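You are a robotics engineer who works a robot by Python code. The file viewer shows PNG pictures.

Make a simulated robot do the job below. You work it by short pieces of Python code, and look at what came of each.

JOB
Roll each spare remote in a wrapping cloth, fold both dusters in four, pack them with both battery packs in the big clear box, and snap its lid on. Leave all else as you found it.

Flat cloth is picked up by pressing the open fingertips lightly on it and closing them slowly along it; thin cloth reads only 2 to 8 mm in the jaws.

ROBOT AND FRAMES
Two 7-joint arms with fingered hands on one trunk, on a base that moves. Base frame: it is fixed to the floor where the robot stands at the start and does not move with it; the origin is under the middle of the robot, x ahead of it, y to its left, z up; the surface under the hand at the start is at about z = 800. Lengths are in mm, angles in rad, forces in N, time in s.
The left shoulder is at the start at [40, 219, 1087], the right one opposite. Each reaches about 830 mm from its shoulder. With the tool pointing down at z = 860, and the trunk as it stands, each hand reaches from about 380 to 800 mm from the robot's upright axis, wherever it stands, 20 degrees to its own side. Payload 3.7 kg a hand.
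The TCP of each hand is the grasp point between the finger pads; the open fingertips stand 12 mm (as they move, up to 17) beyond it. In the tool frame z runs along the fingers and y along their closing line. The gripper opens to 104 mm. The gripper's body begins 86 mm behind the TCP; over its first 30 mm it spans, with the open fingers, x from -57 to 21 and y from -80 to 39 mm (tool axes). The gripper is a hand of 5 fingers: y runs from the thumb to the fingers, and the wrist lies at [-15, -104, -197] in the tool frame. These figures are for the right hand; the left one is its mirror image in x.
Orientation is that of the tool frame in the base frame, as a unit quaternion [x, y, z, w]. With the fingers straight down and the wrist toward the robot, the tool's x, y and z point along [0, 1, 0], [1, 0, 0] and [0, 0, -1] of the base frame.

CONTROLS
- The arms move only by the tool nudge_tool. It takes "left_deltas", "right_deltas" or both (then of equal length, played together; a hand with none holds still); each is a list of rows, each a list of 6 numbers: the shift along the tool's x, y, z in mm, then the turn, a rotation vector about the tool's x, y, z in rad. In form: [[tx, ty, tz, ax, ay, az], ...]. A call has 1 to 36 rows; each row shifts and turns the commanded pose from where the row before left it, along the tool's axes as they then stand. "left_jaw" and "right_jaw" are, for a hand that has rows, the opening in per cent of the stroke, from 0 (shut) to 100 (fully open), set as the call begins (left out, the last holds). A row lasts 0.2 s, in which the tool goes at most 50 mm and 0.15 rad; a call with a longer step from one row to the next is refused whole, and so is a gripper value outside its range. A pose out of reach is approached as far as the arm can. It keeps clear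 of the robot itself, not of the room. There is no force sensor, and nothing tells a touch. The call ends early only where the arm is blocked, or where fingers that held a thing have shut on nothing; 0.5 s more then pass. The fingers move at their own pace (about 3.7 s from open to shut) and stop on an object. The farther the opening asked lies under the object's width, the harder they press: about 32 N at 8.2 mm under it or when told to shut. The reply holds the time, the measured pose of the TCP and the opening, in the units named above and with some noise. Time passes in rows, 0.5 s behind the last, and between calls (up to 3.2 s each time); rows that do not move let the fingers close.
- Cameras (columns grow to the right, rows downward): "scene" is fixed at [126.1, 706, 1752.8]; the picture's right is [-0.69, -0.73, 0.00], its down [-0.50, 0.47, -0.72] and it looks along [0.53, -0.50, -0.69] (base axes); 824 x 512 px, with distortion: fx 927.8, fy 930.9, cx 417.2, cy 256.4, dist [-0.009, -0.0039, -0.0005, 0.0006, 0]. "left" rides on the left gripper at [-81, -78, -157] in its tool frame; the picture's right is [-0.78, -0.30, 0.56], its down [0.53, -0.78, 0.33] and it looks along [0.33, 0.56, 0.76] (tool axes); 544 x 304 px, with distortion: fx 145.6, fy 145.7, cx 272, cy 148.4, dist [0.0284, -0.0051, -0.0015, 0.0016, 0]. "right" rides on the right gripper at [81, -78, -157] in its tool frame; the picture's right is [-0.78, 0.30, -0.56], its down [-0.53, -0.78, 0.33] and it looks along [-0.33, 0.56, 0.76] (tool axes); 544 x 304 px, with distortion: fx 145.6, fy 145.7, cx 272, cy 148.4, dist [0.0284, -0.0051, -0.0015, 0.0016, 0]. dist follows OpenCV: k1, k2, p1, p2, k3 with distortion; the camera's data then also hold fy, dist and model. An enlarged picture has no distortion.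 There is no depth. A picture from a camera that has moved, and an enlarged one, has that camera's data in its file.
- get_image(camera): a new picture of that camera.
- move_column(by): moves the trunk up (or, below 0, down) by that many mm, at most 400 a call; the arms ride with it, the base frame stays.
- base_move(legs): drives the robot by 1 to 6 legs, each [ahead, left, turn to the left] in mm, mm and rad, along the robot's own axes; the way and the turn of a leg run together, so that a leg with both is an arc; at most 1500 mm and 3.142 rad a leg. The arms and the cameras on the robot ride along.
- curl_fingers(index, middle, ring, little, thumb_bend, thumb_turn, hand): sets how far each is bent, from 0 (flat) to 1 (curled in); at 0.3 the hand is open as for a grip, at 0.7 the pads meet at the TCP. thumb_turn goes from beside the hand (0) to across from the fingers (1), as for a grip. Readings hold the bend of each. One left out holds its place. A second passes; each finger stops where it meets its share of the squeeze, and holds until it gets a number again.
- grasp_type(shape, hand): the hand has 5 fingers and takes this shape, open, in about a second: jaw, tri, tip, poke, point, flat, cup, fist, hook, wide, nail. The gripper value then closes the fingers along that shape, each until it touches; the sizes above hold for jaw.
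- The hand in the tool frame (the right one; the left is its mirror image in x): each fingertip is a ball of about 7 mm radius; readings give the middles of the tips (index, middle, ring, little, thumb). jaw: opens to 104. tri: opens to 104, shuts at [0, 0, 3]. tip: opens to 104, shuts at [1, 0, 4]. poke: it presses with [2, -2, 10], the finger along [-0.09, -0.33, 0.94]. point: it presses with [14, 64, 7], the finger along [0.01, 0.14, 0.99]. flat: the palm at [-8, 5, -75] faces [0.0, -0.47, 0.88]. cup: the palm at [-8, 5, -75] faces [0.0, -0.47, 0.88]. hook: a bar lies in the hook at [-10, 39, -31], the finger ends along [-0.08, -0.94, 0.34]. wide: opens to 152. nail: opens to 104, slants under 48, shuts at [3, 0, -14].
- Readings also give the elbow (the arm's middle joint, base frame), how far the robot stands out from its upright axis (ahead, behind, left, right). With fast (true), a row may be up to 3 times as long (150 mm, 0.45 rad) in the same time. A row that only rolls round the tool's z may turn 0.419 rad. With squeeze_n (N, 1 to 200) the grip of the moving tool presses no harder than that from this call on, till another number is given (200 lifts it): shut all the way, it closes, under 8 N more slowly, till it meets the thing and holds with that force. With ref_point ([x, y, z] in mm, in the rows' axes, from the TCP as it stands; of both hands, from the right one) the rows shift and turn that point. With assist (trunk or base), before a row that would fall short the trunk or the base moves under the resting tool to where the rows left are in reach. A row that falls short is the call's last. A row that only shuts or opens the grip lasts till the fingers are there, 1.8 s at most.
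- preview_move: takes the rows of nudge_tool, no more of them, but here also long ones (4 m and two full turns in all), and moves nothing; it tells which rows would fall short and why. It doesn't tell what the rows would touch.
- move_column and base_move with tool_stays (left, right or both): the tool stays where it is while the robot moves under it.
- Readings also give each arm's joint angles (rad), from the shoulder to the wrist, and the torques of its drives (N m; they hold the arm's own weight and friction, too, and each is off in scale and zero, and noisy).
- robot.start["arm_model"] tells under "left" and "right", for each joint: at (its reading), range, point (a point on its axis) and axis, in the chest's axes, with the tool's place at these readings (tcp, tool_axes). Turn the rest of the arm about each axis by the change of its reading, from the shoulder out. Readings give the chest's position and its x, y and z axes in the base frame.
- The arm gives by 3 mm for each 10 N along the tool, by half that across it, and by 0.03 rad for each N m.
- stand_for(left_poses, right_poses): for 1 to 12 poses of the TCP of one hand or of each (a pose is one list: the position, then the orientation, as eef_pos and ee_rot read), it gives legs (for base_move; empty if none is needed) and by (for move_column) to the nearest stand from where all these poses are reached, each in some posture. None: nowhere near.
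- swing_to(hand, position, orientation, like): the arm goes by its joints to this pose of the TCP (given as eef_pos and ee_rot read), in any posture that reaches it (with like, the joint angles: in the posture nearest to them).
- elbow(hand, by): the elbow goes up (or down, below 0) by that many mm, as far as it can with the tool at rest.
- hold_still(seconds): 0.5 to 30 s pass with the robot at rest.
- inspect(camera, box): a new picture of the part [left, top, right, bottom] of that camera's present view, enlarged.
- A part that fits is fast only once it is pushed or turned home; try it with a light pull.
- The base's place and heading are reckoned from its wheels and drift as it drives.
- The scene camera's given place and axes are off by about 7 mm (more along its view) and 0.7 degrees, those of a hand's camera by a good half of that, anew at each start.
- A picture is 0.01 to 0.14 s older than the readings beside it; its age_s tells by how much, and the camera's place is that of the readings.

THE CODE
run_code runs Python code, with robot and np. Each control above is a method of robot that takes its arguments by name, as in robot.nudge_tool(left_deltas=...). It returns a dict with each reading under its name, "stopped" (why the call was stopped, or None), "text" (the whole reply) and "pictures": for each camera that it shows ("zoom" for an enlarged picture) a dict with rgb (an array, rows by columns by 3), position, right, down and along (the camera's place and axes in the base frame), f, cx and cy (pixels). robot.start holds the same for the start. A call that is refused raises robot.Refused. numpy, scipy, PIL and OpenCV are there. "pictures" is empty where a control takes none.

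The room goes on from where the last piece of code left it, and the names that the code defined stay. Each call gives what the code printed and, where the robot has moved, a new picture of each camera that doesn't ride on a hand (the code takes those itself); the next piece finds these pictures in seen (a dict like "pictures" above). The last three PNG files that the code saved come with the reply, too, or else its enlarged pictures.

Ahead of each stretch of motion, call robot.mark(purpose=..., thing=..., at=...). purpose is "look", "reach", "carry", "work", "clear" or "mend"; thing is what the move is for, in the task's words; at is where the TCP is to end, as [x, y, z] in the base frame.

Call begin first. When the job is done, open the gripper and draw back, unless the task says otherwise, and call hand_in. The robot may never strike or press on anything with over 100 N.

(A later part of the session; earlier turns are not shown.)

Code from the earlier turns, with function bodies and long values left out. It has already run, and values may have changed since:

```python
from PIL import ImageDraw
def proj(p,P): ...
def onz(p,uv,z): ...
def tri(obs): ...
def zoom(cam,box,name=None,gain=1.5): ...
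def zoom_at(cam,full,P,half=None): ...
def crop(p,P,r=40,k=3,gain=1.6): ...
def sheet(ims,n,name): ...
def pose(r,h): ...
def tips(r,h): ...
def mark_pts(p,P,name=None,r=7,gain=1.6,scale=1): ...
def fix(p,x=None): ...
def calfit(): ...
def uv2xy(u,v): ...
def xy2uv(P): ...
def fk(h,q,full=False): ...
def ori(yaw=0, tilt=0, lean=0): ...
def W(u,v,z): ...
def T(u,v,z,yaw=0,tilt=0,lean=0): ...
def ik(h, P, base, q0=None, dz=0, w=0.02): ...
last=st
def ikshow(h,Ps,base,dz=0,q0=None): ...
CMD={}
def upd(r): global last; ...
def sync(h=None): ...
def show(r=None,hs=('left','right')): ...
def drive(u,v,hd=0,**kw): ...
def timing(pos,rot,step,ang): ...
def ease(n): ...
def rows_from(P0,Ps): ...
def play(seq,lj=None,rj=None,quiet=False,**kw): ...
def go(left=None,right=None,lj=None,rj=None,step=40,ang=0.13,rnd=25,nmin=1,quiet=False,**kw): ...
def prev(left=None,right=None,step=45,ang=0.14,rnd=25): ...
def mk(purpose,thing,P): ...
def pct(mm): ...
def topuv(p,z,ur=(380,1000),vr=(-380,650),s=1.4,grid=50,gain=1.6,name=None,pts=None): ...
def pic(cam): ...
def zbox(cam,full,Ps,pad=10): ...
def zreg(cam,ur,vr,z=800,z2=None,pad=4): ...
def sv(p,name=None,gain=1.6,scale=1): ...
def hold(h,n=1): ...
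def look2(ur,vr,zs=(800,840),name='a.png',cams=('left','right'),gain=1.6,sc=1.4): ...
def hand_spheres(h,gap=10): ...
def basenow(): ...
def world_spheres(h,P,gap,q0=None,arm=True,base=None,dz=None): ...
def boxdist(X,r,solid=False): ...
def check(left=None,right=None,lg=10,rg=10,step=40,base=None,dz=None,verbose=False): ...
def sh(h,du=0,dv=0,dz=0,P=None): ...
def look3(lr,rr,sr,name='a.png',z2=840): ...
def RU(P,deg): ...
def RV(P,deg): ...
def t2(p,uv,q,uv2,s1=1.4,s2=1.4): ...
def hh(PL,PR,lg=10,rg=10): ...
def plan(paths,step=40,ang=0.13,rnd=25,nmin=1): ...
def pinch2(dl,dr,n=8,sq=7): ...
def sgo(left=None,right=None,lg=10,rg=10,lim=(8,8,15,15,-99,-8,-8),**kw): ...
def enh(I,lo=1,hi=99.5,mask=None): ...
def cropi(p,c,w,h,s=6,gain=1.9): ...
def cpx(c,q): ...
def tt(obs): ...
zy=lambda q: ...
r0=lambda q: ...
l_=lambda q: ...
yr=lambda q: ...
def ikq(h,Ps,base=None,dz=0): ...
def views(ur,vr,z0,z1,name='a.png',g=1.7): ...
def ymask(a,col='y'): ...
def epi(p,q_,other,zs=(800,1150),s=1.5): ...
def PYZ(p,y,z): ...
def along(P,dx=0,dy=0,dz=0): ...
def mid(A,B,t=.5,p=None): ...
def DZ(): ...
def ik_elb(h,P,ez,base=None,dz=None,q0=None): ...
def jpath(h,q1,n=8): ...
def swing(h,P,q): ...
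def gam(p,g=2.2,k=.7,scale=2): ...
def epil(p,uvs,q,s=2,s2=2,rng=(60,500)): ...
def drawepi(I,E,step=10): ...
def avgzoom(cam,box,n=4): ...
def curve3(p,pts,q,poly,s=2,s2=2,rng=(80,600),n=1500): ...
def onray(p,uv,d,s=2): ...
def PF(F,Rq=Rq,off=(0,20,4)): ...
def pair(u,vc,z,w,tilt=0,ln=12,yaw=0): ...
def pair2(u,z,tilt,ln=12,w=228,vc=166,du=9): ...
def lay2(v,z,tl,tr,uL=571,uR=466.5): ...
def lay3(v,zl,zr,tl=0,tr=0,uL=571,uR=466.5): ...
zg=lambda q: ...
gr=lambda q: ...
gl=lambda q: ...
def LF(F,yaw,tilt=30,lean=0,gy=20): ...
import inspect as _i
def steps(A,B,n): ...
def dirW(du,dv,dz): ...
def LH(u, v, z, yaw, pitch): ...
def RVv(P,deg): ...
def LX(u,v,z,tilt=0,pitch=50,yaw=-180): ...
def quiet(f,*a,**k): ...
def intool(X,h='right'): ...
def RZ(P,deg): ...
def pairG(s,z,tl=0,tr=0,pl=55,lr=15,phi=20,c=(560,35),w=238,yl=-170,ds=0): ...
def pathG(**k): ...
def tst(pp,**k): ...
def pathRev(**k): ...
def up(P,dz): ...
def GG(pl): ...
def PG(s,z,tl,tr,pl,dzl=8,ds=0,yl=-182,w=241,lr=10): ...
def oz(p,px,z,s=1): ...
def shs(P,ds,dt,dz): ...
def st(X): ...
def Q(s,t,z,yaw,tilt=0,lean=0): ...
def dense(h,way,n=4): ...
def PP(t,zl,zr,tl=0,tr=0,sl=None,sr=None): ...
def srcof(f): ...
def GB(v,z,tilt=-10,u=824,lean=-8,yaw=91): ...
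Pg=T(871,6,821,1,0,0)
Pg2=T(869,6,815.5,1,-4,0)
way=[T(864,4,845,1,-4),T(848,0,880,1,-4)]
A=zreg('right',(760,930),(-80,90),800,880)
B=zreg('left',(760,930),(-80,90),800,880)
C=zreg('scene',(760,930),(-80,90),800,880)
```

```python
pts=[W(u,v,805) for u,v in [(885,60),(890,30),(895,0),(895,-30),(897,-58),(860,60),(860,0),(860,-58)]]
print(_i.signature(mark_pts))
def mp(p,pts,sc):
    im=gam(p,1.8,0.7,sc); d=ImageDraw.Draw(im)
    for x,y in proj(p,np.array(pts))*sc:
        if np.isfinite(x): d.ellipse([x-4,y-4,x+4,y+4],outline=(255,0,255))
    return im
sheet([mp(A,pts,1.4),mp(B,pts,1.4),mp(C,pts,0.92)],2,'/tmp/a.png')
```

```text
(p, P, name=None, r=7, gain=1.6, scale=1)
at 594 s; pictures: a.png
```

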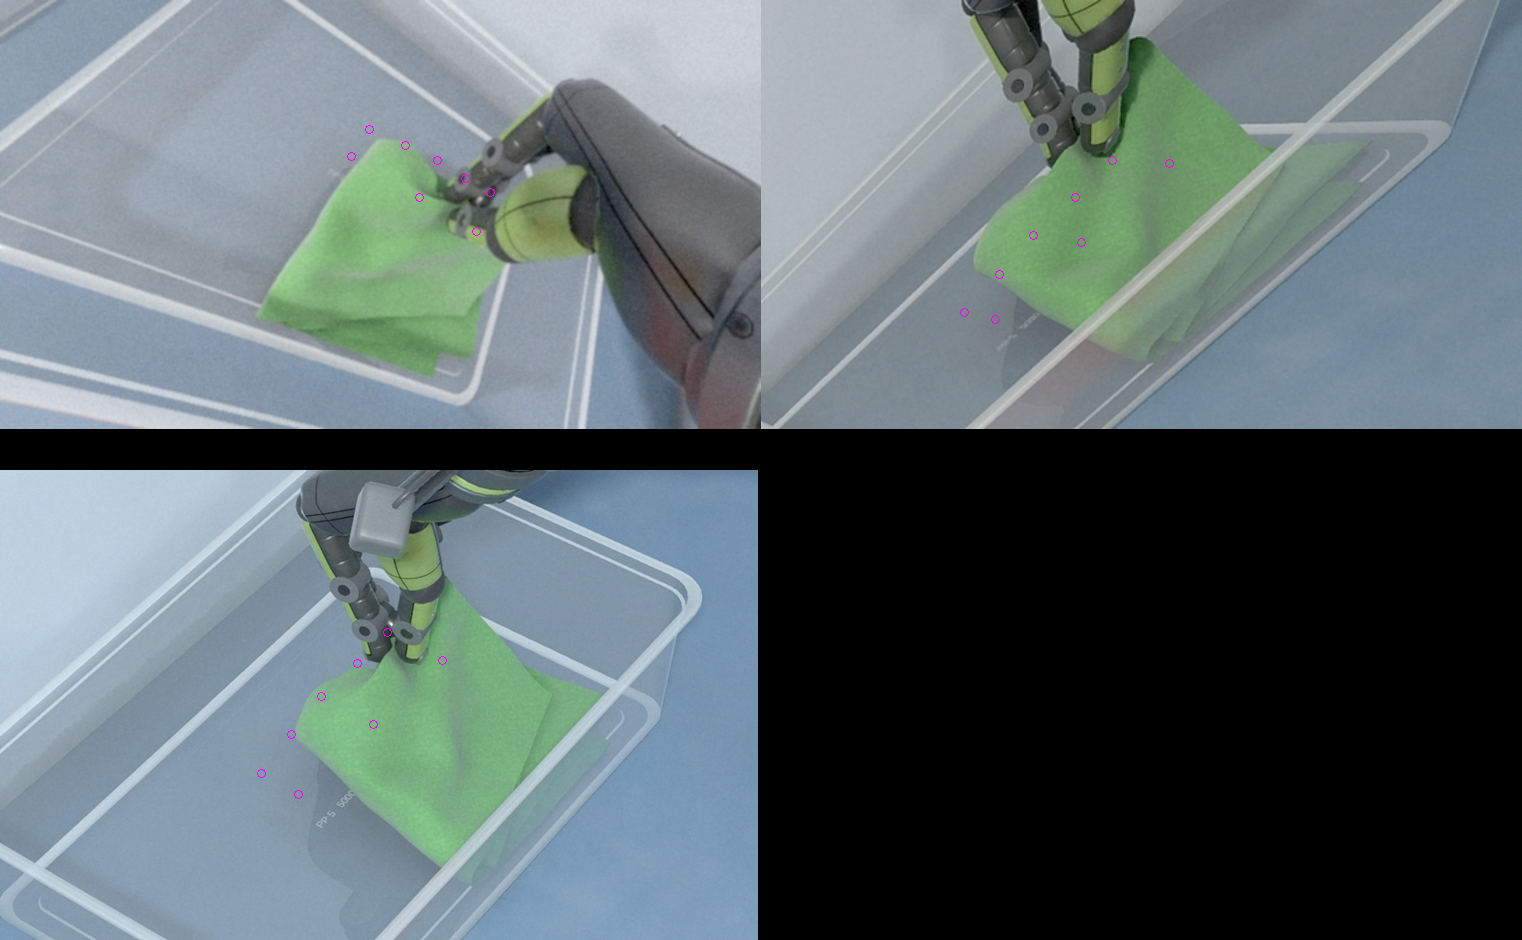

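```python
way=[T(866,-2,848,1,-4),T(874,-4,824,1,-4)]
mk('mend','green duster',way[-1])
sgo(right=way,lim=(12,8,22,15,0,-8,-8),step=18)
P0=CMD['right']
play({'right':[P0]*3},rj=pct(26))
way=[T(876,0,850,3,0),T(868,35,885,35,0,0)]
sgo(right=way,rg=28,lim=(12,8,22,15,0,-8,-8),step=20,rnd=12)
A=zreg('right',(750,930),(-100,90),800,840)
B=zreg('left',(750,930),(-100,90),800,850)
C=zreg('scene',(750,930),(-100,90),800,840)
sheet([gam(A,1.8,0.7,1.4),topuv(A,807,(730,950),(-120,110),2.6),gam(B,1.8,0.7,1.4),gam(C,1.8,0.7,0.92)],2,'/tmp/a.png')
```

```text
min: hands 333 box 25 wallR 156 wallB 52 table 53 ikL -0 ikR -0 rows [0, 1, 0, 1, 1, 0, 1] of 2
t 595.9 stopped None
  right [873.2  -3.6 824.2] err [-0.8  0.4  0.2] [ 0.  -0.3  0.1] gap 0.0 elb [ 519. -138. 1089.] q [1.06, 0.23, -1.16, 0.76, 0.71, -0.9, 0.6]
t 597.3 stopped None
  right [873.2  -4.2 824.4] err [-0.8 -0.2  0.4] [ 0.  -0.3  0.1] gap 25.9 elb [ 519. -139. 1089.] q [1.06, 0.23, -1.16, 0.77, 0.7, -0.9, 0.6]
min: hands 329 box 26 wallR 152 wallB 38 table 69 ikL -0 ikR -0 rows [3, 0, 3, 6, 0, 0, 4] of 7
t 599.1 stopped None
  right [867.3  34.7 885.6] err [-0.7 -0.3  0.6] [ 0.2 -0.2  0. ] gap 25.9 elb [ 524. -162. 1110.] q [1.13, 0.3, -1.14, 0.88, 1.15, -0.88, -0.14]
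at 599 s; pictures: scene, a.png
```

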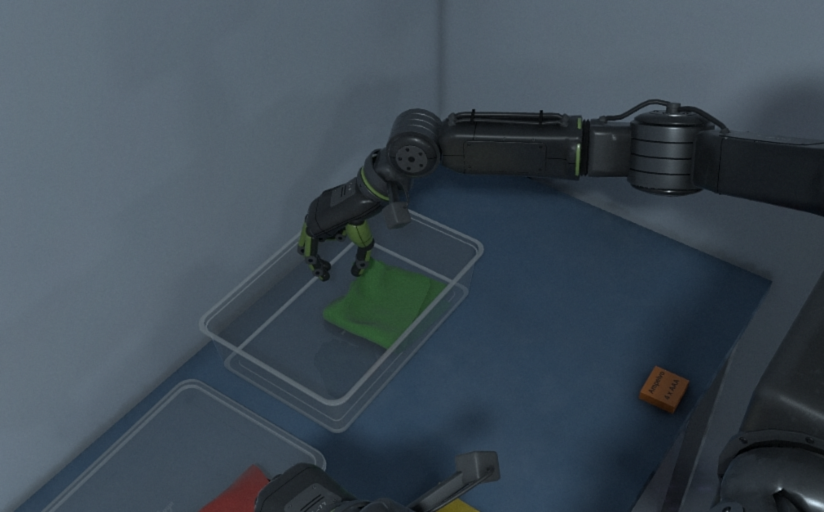

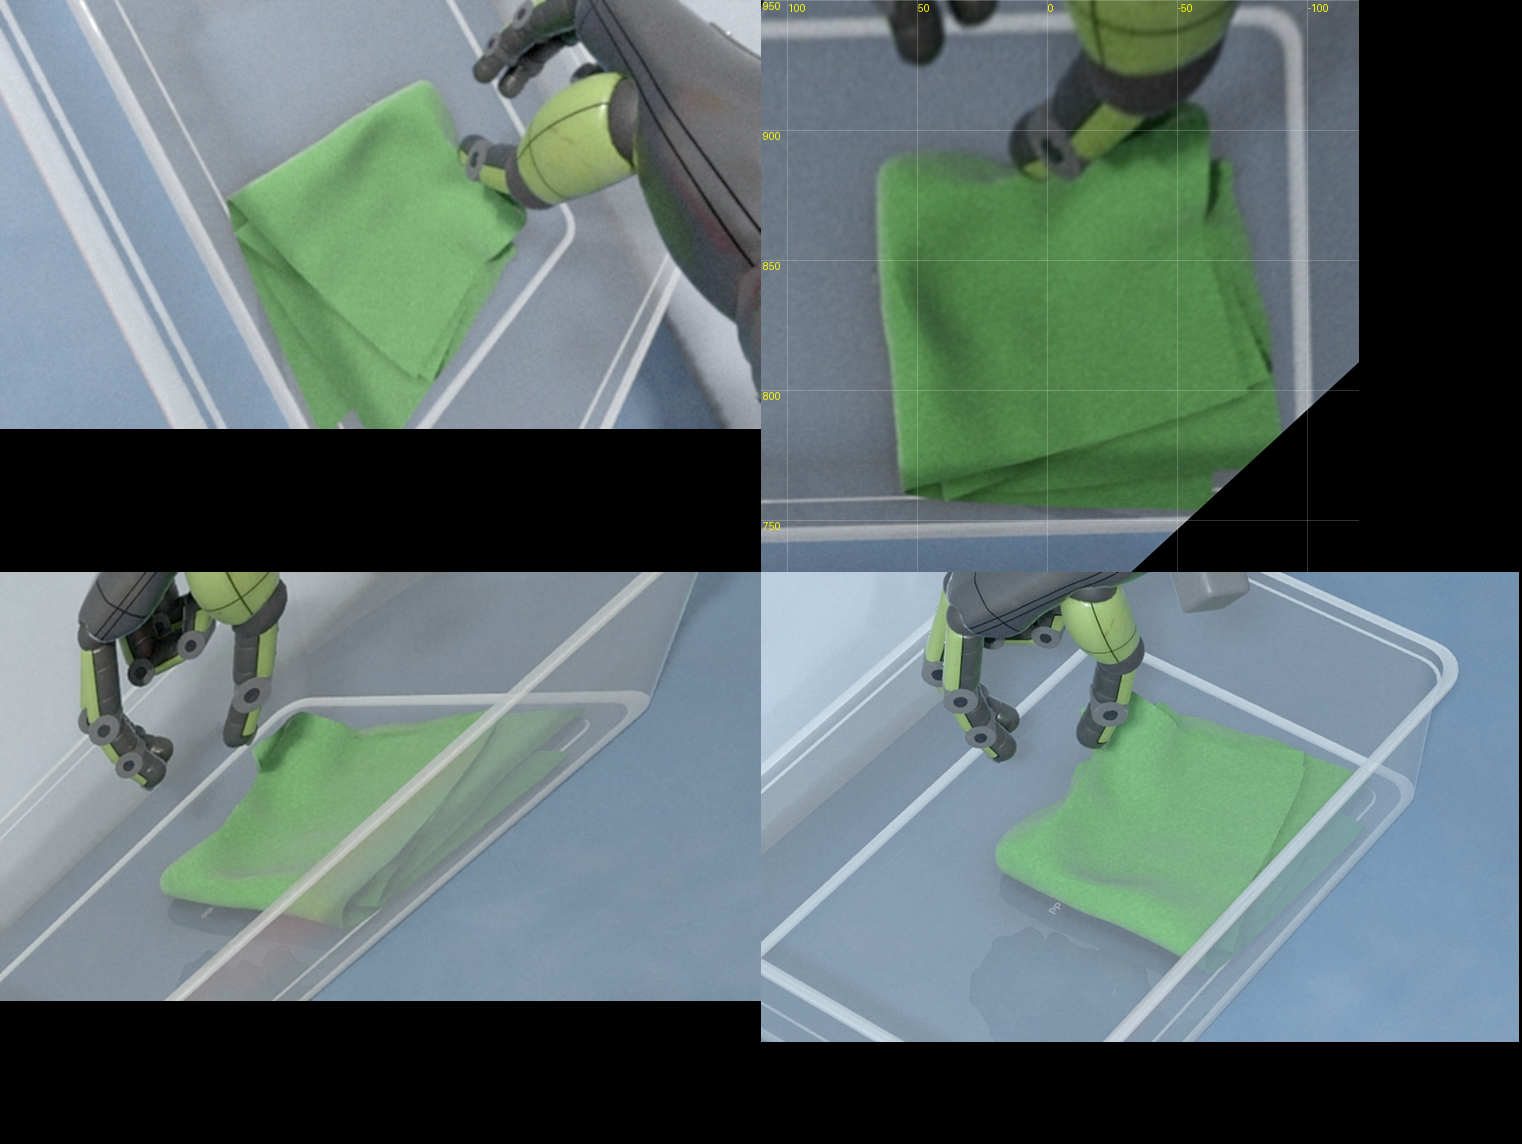

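```python
print(t2(A,(423,84),B,(163,311),1.4,1.4), t2(A,(423,84),C,(237,286),1.4,.92), t2(B,(163,311),C,(237,286),1.4,.92))
tp=tips(last,'right')[[0,1,4]]
print(np.round(proj(B,tp)*1.4),np.round(proj(C,tp)*.92),np.round(proj(A,tp)*1.4))
```

```text
(array([885.,  63., 805.]), np.float64(1.5)) (array([880.,  62., 810.]), np.float64(1.6)) (array([873.,  70., 818.]), np.float64(2.6))
[[158. 187.]
 [164. 165.]
 [243. 144.]] [[236. 169.]
 [237. 141.]
 [323. 156.]] [[482.  69.]
 [508.  84.]
 [471. 145.]]
at 599 s; pictures: none, as the robot has not moved
```

```python
Pg=T(871.5,51.5,815.5,50,-2,-2)
mk('mend','green duster',Pg)
sgo(right=[up(Pg,35),Pg],rg=32,rj=pct(31),lim=(12,8,22,15,0,-8,-8),step=18,rnd=10)
pinch2(None,(0,0,0),n=6,sq=8)
A=zreg('right',(800,930),(-20,90),800,840)
B=zreg('left',(800,930),(-20,90),800,850)
sheet([gam(A,1.8,0.7,1.4),gam(B,1.8,0.7,1.4)],2,'/tmp/a.png')
```

```text
min: hands 326 box 3 wallR 167 wallB 32 table 44 ikL -0 ikR -4 rows [3, 3, 0, 3, 3, 0, 3] of 4
Traceback (most recent call last):
  File "code272", line 3, in <module>
    sgo(right=[up(Pg,35),Pg],rg=32,rj=pct(31),lim=(12,8,22,15,0,-8,-8),step=18,rnd=10)
    ~~~^^^^^^^^^^^^^^^^^^^^^^^^^^^^^^^^^^^^^^^^^^^^^^^^^^^^^^^^^^^^^^^^^^^^^^^^^^^^^^^
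  File "code97", line 4, in sgo
    if (res<np.array(lim)).any(): raise RuntimeError('clearance too small: %s'%res.round(0))
                                  ^^^^^^^^^^^^^^^^^^^^^^^^^^^^^^^^^^^^^^^^^^^^^^^^^^^^^^^^^^
RuntimeError: clearance too small: [326.   3. 167.  32.  44.  -0.  -4.]
at 599 s; pictures: none, as the robot has not moved
```

```python
Pg=T(871,52,816,46,-1,-11)
mk('mend','green duster',Pg)
sgo(right=[up(Pg,35),Pg],rg=32,rj=pct(31),lim=(12,8,22,15,0,-8,-2),step=18,rnd=10)
pinch2(None,(0,0,0),n=6,sq=8)
A=zreg('right',(800,930),(-20,90),800,840)
B=zreg('left',(800,930),(-20,90),800,850)
sheet([gam(A,1.8,0.7,1.4),gam(B,1.8,0.7,1.4)],2,'/tmp/a.png')
```

```text
min: hands 317 box 10 wallR 162 wallB 38 table 43 ikL -0 ikR -0 rows [2, 3, 0, 0, 3, 0, 2] of 4
t 600.6 stopped None
  right [870.9  52.1 817.3] err [-0.1  0.1  1.3] [0.2 0.2 0.2] gap 30.0 elb [ 521. -119. 1089.] q [1.07, 0.17, -1.18, 0.68, 1.11, -0.71, -0.43]
t 603.5 stopped None
  right [870.4  52.3 818.1] err [-0.6  0.3  2.1] [0.2 0.1 0.2] gap 0.0 elb [ 521. -119. 1089.] q [1.07, 0.17, -1.19, 0.68, 1.11, -0.71, -0.43]
right sep [14.9 16.5] [[8.5, 2.8, 4.0], [-9.3, 4.4, 4.5], [-0.8, -12.1, 3.5]]
at 604 s; pictures: scene, a.png
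```

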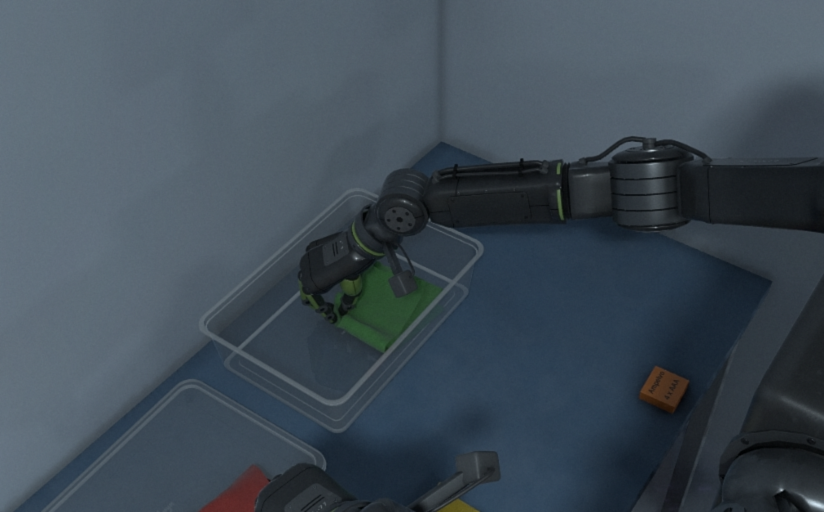

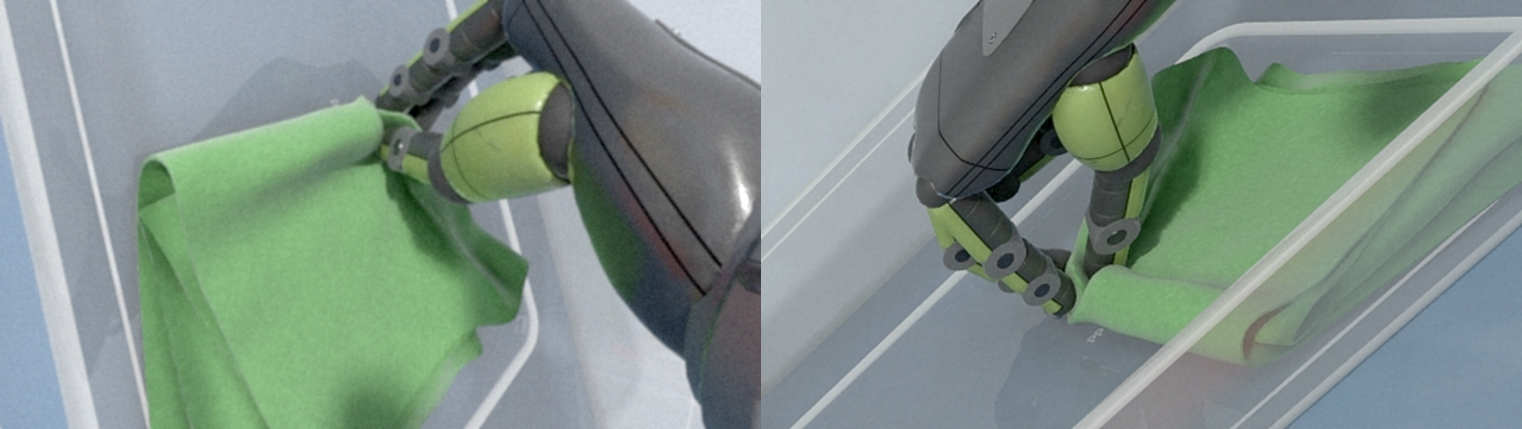

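```python
way=[T(866,46,855,46,-1,-8),T(842,18,925,46,0,-3),T(812,-16,1005,46,0,0)]
mk('mend','green duster',way[-1])
sgo(right=way,lim=(12,8,22,15,0,-8,-2),step=24,rnd=20)
upd(robot.hold_still(seconds=0.8))
V=views((730,900),(-100,70),810,1010,'/tmp/v.png',1.7)
```

```text
min: hands 321 box 21 wallR 68 wallB 44 table 62 ikL -0 ikR -0 rows [0, 0, 6, 0, 0, 0, 1] of 7
t 606.2 stopped None
  right [ 810.9  -16.5 1005.7] err [-1.1 -0.5  0.7] [-0.1 -0.2  0.2] gap 0.0 elb [ 498. -250. 1147.] q [1.21, 0.6, -1.04, 1.32, 1.32, -1.16, -0.21]
at 607 s; pictures: scene, v.png
```

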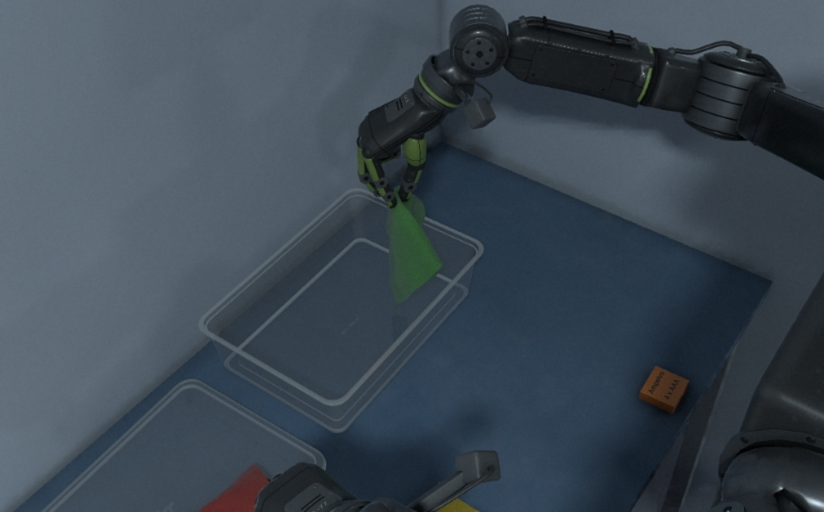

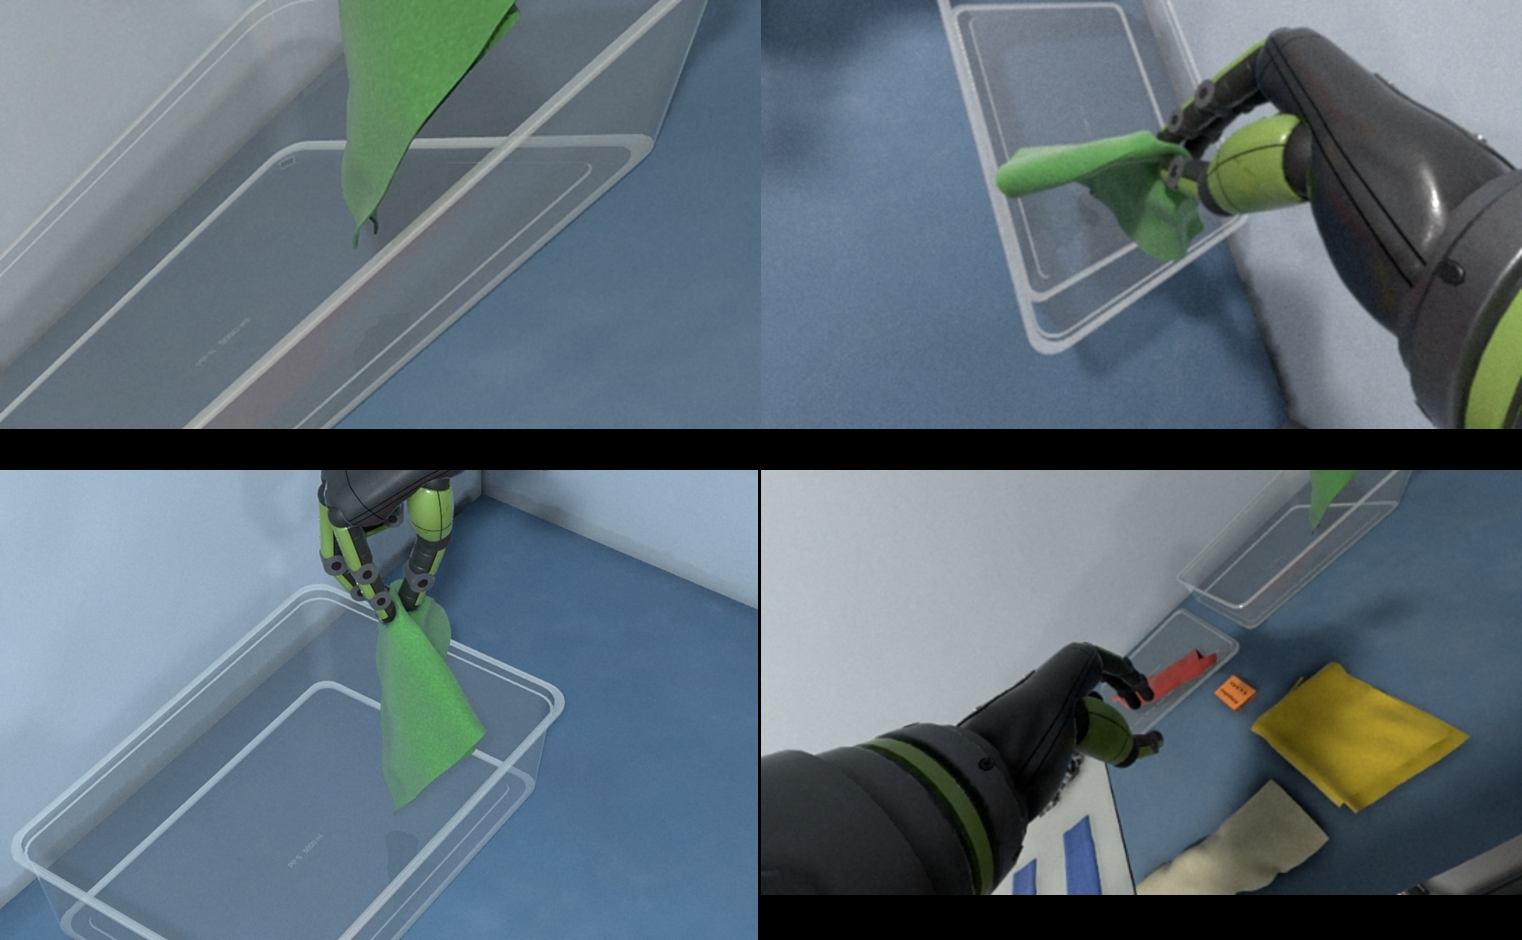

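```python
B=zreg('left',(780,860),(-50,40),815,900); C=zreg('scene',(740,880),(-80,50),815,1000)
sheet([gam(B,1.8,0.7,1.4),gam(C,1.8,0.7,0.92)],2,'/tmp/a.png')
print(t2(V['l'],(356,247),V['s'],(395,345),1.4,.92),t2(V['l'],(375,233),V['s'],(398,338),1.4,.92),t2(V['l'],(520,12),V['s'],(486,265),1.4,.92))
for st_,yaw in [((700,-100),40),((700,-80),35),((715,-120),42)]:
    way=[T(760,-50,1075,yaw,0,0),T(st_[0],st_[1],1070,yaw,-5,0),T(st_[0]+15,st_[1]+5,1025,yaw,-8,0),T(790,-40,985,44,-8,-3),T(850,18,905,46,-8,-8),T(882,50,826,46,-8,-11)]
    print(st_,quiet(check,right=way)[0])
```

```text
(array([793.,  14., 835.]), np.float64(3.9)) (array([798.,   1., 828.]), np.float64(1.8)) (array([746., -21., 912.]), np.float64(8.3))
(700, -100) min: hands 305 box 4 wallR -20 wallB 28 table 56 ikL -0 ikR -1 rows [14, 14, 4, 14, 14, 0, 14] of 15
(700, -80) min: hands 305 box 4 wallR -10 wallB 28 table 56 ikL -0 ikR -1 rows [13, 13, 4, 13, 13, 0, 13] of 14
(715, -120) min: hands 305 box 4 wallR -19 wallB 28 table 56 ikL -0 ikR -1 rows [14, 14, 4, 14, 14, 0, 14] of 15
at 607 s; pictures: a.png
```

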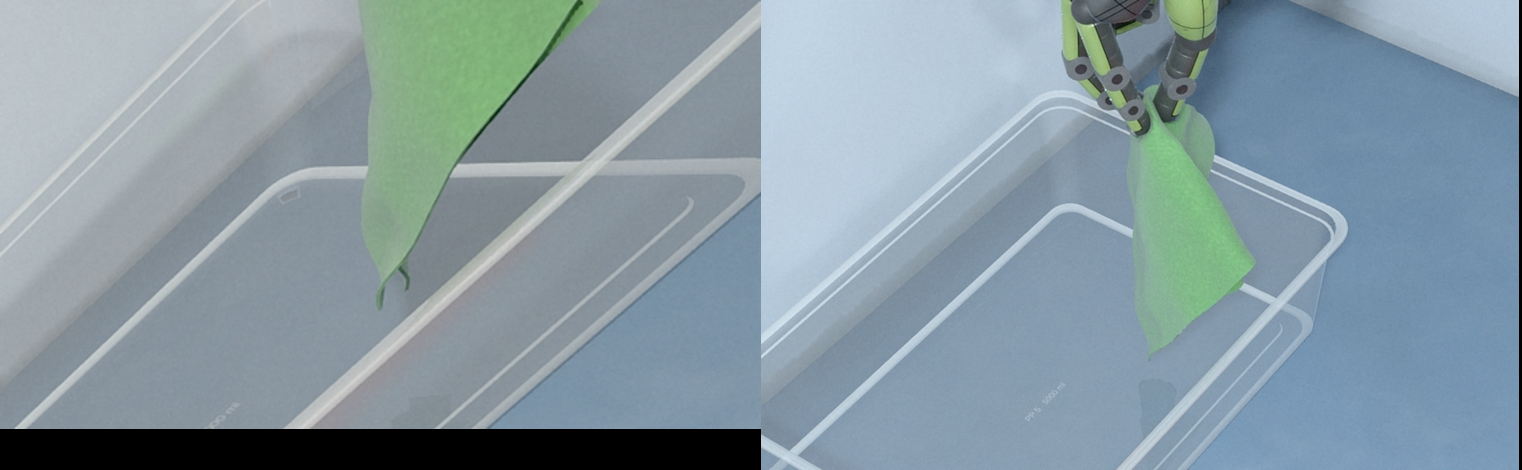

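```python
for st_,yaw,tl in [((760,-140),55,-20),((750,-135),50,-28),((775,-145),58,-22),((735,-125),48,-32)]:
    way=[T(790,-60,1070,yaw,tl/2,0),T(st_[0],st_[1],1062,yaw,tl,0),T(st_[0]+5,st_[1]+8,1020,yaw,tl,0),T(812,-55,985,52,-16,-3),T(855,10,905,50,-10,-8),T(877,48,826,48,-6,-12)]
    print(st_,quiet(check,right=way)[0])
```

```text
(760, -140) min: hands 320 box 10 wallR 39 wallB 35 table 55 ikL -0 ikR -0 rows [13, 13, 4, 13, 13, 0, 13] of 14
(750, -135) min: hands 320 box 10 wallR 54 wallB 35 table 55 ikL -0 ikR -0 rows [13, 13, 4, 13, 13, 0, 13] of 14
(775, -145) min: hands 320 box 10 wallR 56 wallB 35 table 55 ikL -0 ikR -0 rows [13, 13, 4, 13, 13, 0, 13] of 14
(735, -125) min: hands 320 box 10 wallR 60 wallB 35 table 55 ikL -0 ikR -0 rows [14, 14, 4, 14, 14, 0, 14] of 15
at 607 s; pictures: none, as the robot has not moved
```

```python
way=[T(795,-65,1072,54,-8,0),T(770,-148,1066,56,-21,0),T(772,-142,1022,56,-21,0),T(805,-55,988,52,-16,-3),T(852,15,910,50,-10,-8),T(872,46,860,48,-8,-11)]
mk('carry','green duster',T(880,56,826))
sgo(right=way,lim=(12,8,22,15,0,-8,-2),step=28,rnd=22)
V=views((740,930),(-110,100),800,880,'/tmp/v.png',1.7)
```

```text
min: hands 315 box 22 wallR 47 wallB 38 table 90 ikL -0 ikR -0 rows [13, 13, 4, 13, 13, 0, 12] of 14
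t 611.8 stopped None
  right [871.2  46.2 859.7] err [-0.8  0.2 -0.3] [ 0.2 -0.1 -0. ] gap 0.0 elb [ 535. -111. 1118.] q [1.17, 0.14, -1.19, 0.65, 1.12, -0.91, -0.46]
at 612 s; pictures: scene, v.png
```

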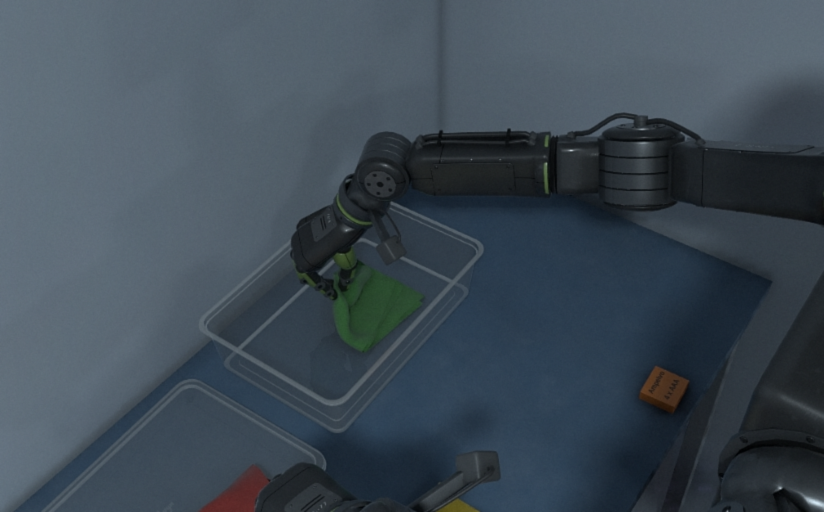

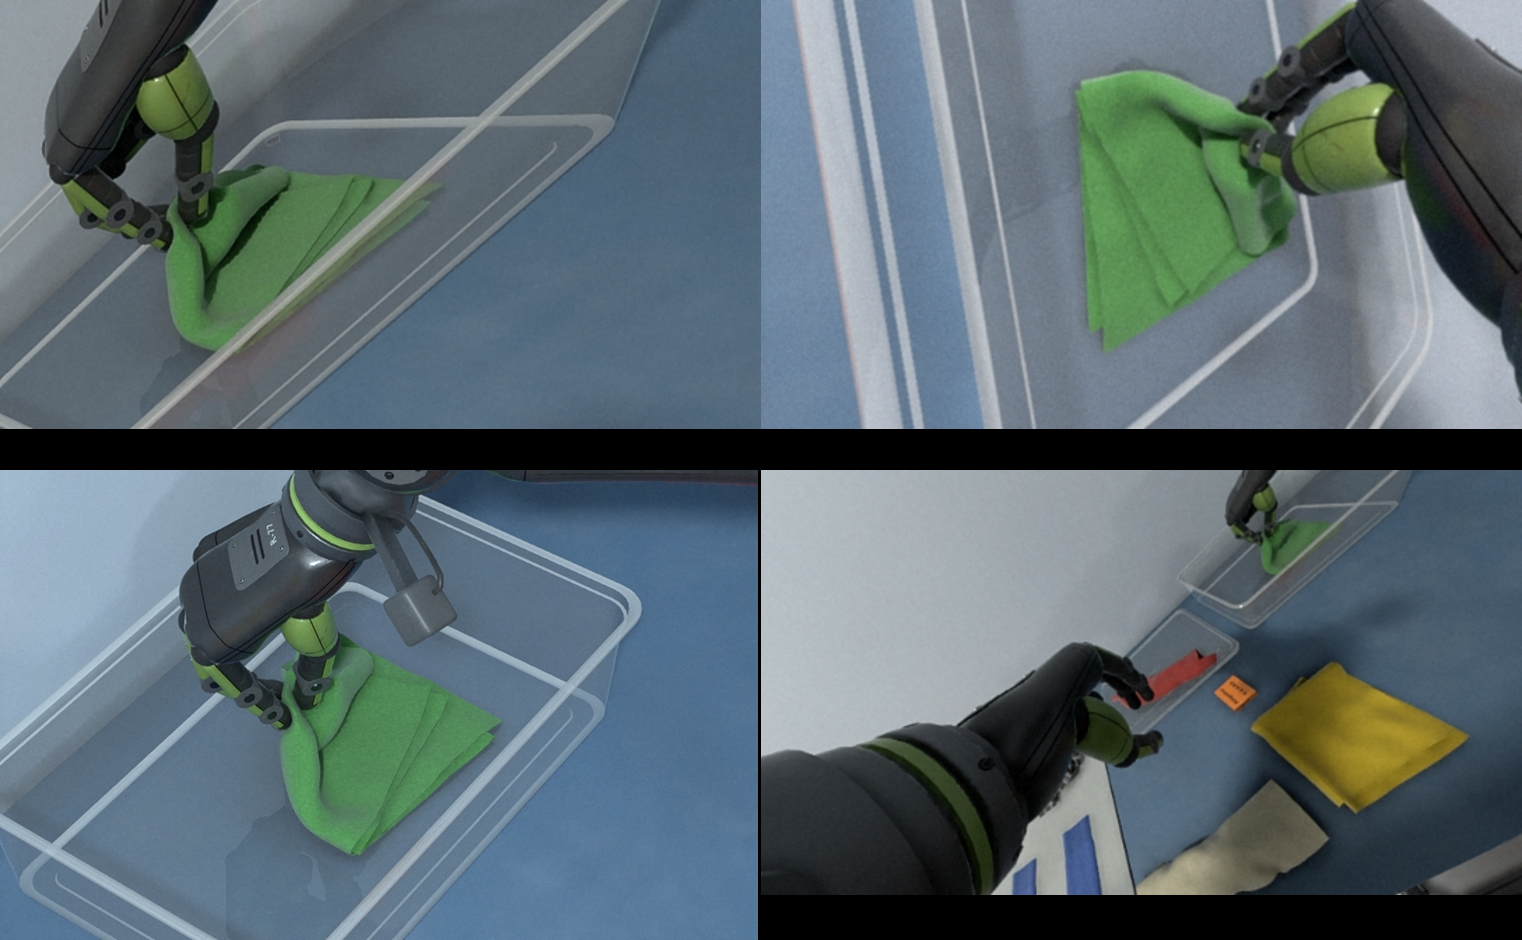

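```python
A=zreg('right',(750,940),(-90,90),800,860)
B=zreg('left',(780,930),(-70,90),800,860)
C=zreg('scene',(750,930),(-90,90),800,860)
sheet([gam(A,1.8,0.7,1.4),topuv(A,807,(730,950),(-120,110),2.6),gam(B,1.8,0.7,1.4),gam(C,1.8,0.7,0.92)],2,'/tmp/a.png')
```

```text
at 612 s; pictures: a.png
```

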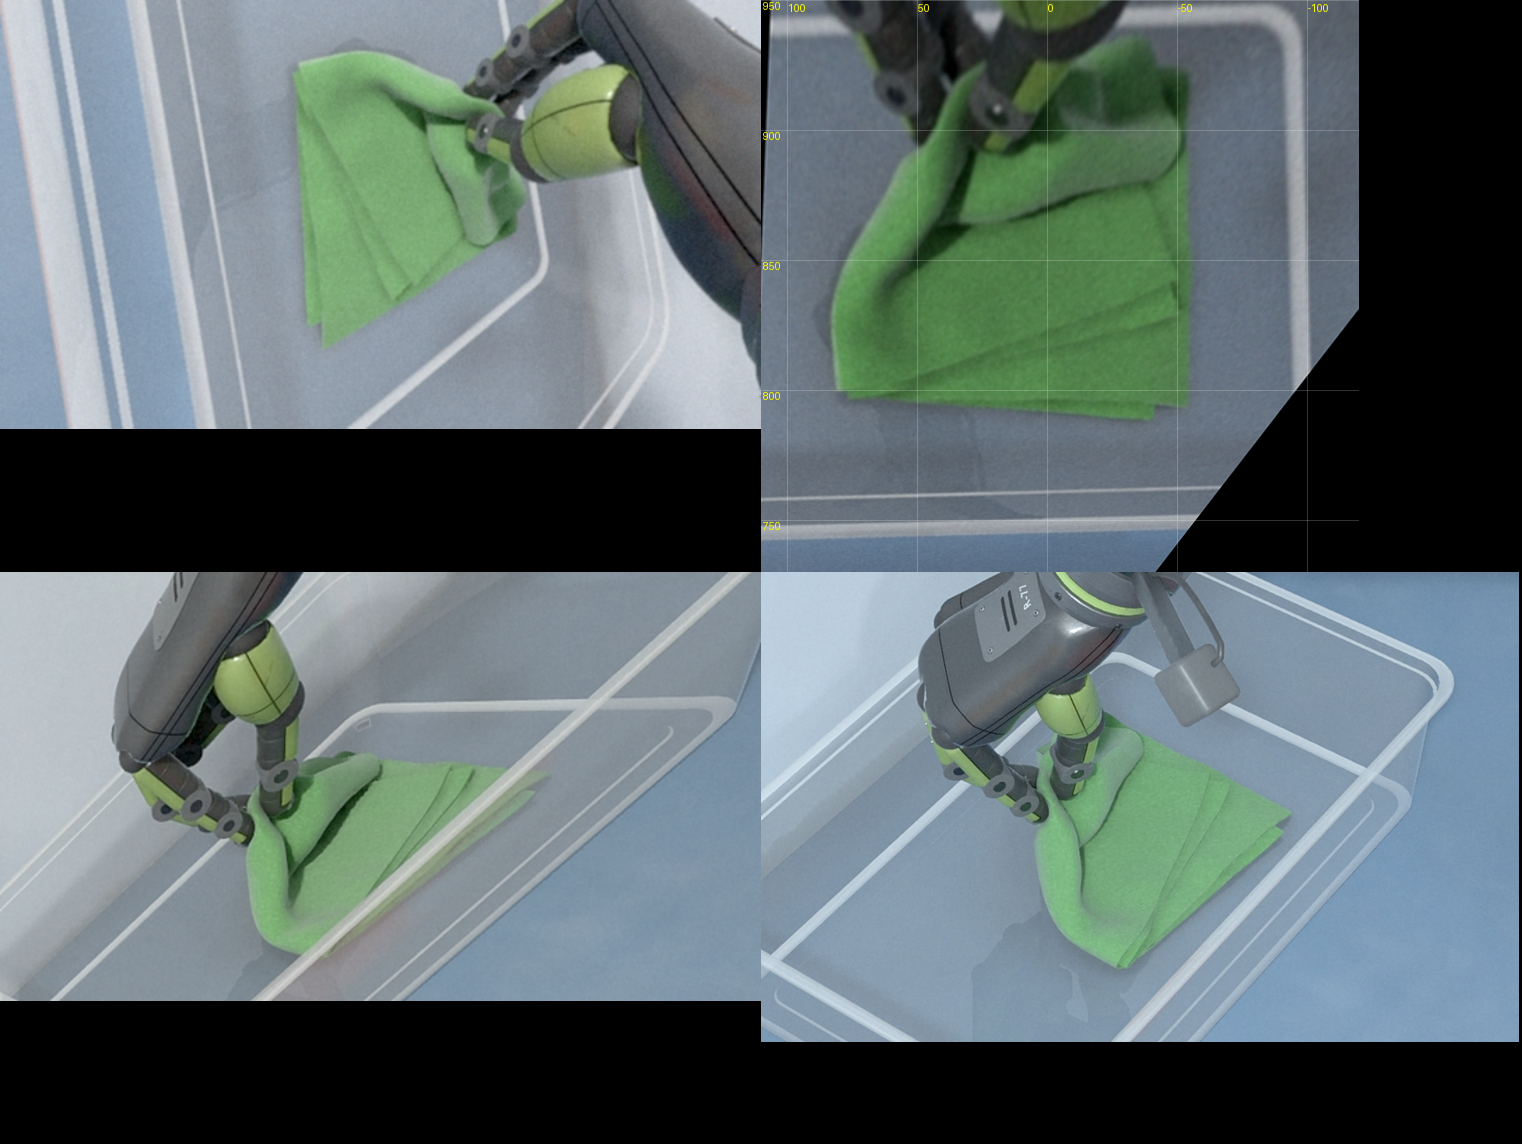

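```python
Pe=T(889,62,836,46,4,-14)
mk('carry','green duster',Pe)
sgo(right=[Pe],rg=24,lim=(12,6,22,15,0,-8,-2),step=12)
play({'right':[CMD['right']]*3},rj=pct(22))
way=[T(893,66,870,46,4,-14),T(880,40,915,30,4,-8)]
mk('clear','green duster',way[-1])
sgo(right=way,rg=24,lim=(12,6,22,15,0,-8,-2),step=18,rnd=12)
def boxview():
    global A,B,C
    A=zreg('right',(750,940),(-90,100),800,840)
    B=zreg('left',(770,940),(-80,100),800,840)
    C=zreg('scene',(750,940),(-90,100),800,840)
    sheet([gam(A,1.8,0.7,1.4),topuv(A,807,(730,950),(-120,110),2.6),gam(B,1.8,0.7,1.4),gam(C,1.8,0.7,0.92)],2,'/tmp/a.png')
boxview()
```

```text
min: hands 314 box 5 wallR 198 wallB 28 table 59 ikL -0 ikR -0 rows [1, 1, 1, 1, 1, 0, 1] of 2
Traceback (most recent call last):
  File "code279", line 3, in <module>
    sgo(right=[Pe],rg=24,lim=(12,6,22,15,0,-8,-2),step=12)
    ~~~^^^^^^^^^^^^^^^^^^^^^^^^^^^^^^^^^^^^^^^^^^^^^^^^^^^
  File "code97", line 4, in sgo
    if (res<np.array(lim)).any(): raise RuntimeError('clearance too small: %s'%res.round(0))
                                  ^^^^^^^^^^^^^^^^^^^^^^^^^^^^^^^^^^^^^^^^^^^^^^^^^^^^^^^^^^
RuntimeError: clearance too small: [314.   5. 198.  28.  59.  -0.  -0.]
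at 612 s; pictures: none, as the robot has not moved
```

```python
Pe=T(888,62,836,46,10,-16)
mk('carry','green duster',Pe)
sgo(right=[Pe],rg=24,lim=(12,8,22,15,0,-8,-2),step=12)
play({'right':[CMD['right']]*3},rj=pct(22))
way=[T(891,65,870,46,10,-16),T(880,40,915,30,6,-8)]
mk('clear','green duster',way[-1])
sgo(right=way,rg=24,lim=(12,8,22,15,0,-8,-2),step=18,rnd=12)
def boxview():
    global A,B,C
    A=zreg('right',(750,940),(-90,100),800,840)
    B=zreg('left',(770,940),(-80,100),800,840)
    C=zreg('scene',(750,940),(-90,100),800,840)
    sheet([gam(A,1.8,0.7,1.4),topuv(A,807,(730,950),(-120,110),2.6),gam(B,1.8,0.7,1.4),gam(C,1.8,0.7,0.92)],2,'/tmp/a.png')
boxview()
```

```text
min: hands 315 box 9 wallR 175 wallB 35 table 55 ikL -0 ikR -0 rows [1, 3, 3, 3, 3, 0, 1] of 4
t 613.2 stopped None
  right [887.5  62.3 836.6] err [-0.5  0.3  0.6] [-0.1  0.1  0.1] gap 0.0 elb [ 510. -146. 1078.] q [1.02, 0.25, -1.21, 0.86, 0.96, -0.51, -0.26]
t 614.5 stopped None
  right [887.1  62.  836.2] err [-0.9 -0.   0.2] [0.  0.1 0.1] gap 22.9 elb [ 510. -147. 1078.] q [1.02, 0.26, -1.21, 0.86, 0.96, -0.51, -0.26]
min: hands 305 box 13 wallR 143 wallB 33 table 70 ikL -0 ikR -0 rows [2, 0, 4, 1, 0, 0, 1] of 5
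t 616.4 stopped None
  right [879.2  39.5 915.4] err [-0.8 -0.5  0.4] [-0.1 -0.   0.1] gap 22.9 elb [ 517. -174. 1104.] q [1.1, 0.34, -1.12, 1.09, 0.8, -0.87, 0.17]
at 616 s; pictures: scene, a.png
```

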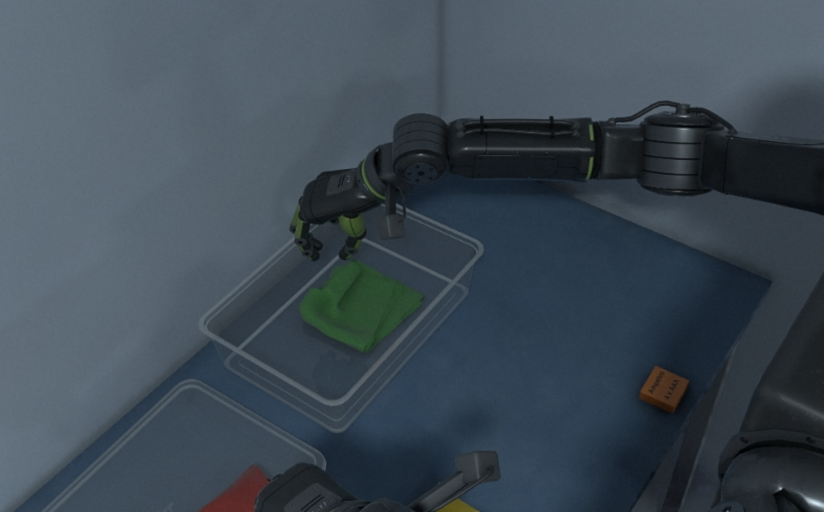

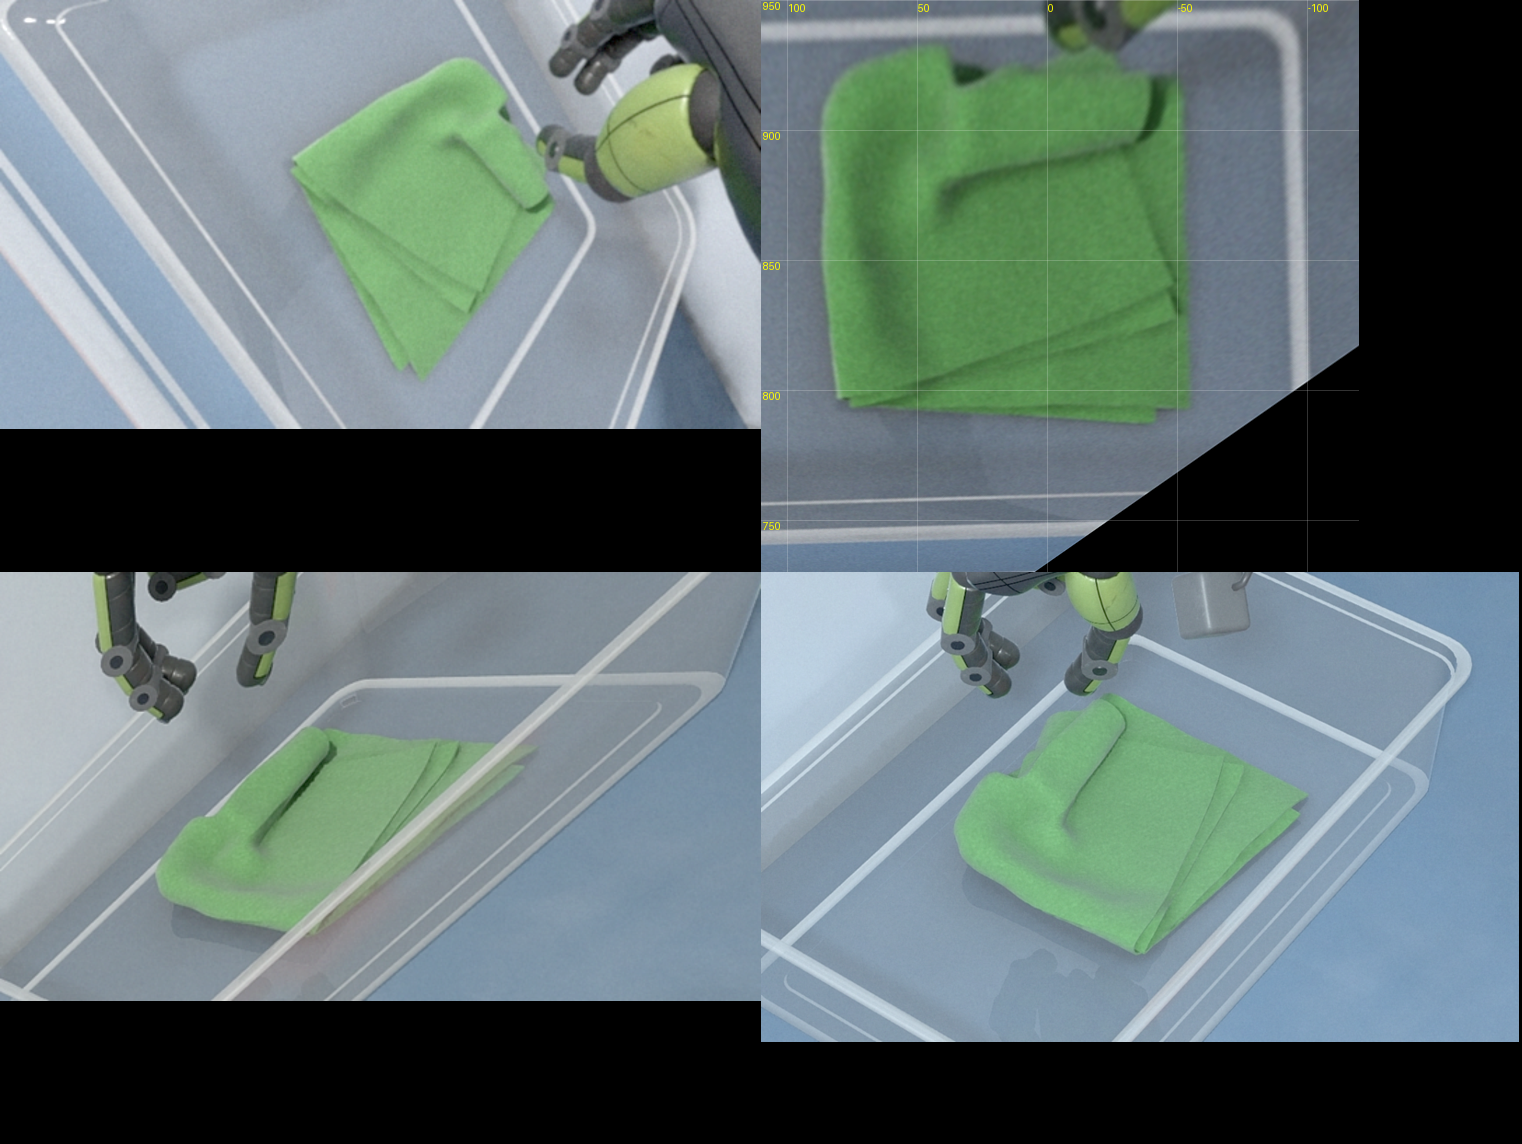

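```python
Pg=T(866,-45,817,-15,-1,-12)
Pend=T(846,-43,817,-8,0,-12)
print(quiet(check,right=[up(Pg,30),Pg],rg=50)[0]); print(quiet(check,right=[up(Pg,30),Pg,Pend],rg=90)[0])
mk('mend','green duster',Pg)
sgo(right=[T(872,-20,890,0,0,-10),up(Pg,26)],rg=50,rj=pct(48),lim=(12,8,22,15,0,-8,-2),step=20,rnd=12)
A=zreg('right',(780,940),(-80,20),800,840)
tp=xy2uv(tips(last,'right'))[[0,1,4]]; print(tp.round(1))
sheet([gam(A,1.8,0.7,1.4),topuv(A,807,(770,950),(-90,30),4,grid=20,pts=tp)],2,'/tmp/a.png')
```

```text
min: hands 306 box -1 wallR 144 wallB 33 table 44 ikL -0 ikR -0 rows [1, 8, 0, 0, 8, 0, 1] of 9
min: hands 306 box -3 wallR 144 wallB 18 table 43 ikL -0 ikR -0 rows [0, 6, 0, 0, 8, 0, 1] of 9
min: hands 306 box 2 wallR 144 wallB 33 table 70 ikL -0 ikR -0 rows [0, 7, 0, 0, 7, 0, 1] of 8
Traceback (most recent call last):
  File "code281", line 5, in <module>
    sgo(right=[T(872,-20,890,0,0,-10),up(Pg,26)],rg=50,rj=pct(48),lim=(12,8,22,15,0,-8,-2),step=20,rnd=12)
    ~~~^^^^^^^^^^^^^^^^^^^^^^^^^^^^^^^^^^^^^^^^^^^^^^^^^^^^^^^^^^^^^^^^^^^^^^^^^^^^^^^^^^^^^^^^^^^^^^^^^^^
  File "code97", line 4, in sgo
    if (res<np.array(lim)).any(): raise RuntimeError('clearance too small: %s'%res.round(0))
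                                  ^^^^^^^^^^^^^^^^^^^^^^^^^^^^^^^^^^^^^^^^^^^^^^^^^^^^^^^^^^
RuntimeError: clearance too small: [306.   2. 144.  33.  70.  -0.  -0.]
at 616 s; pictures: none, as the robot has not moved
```

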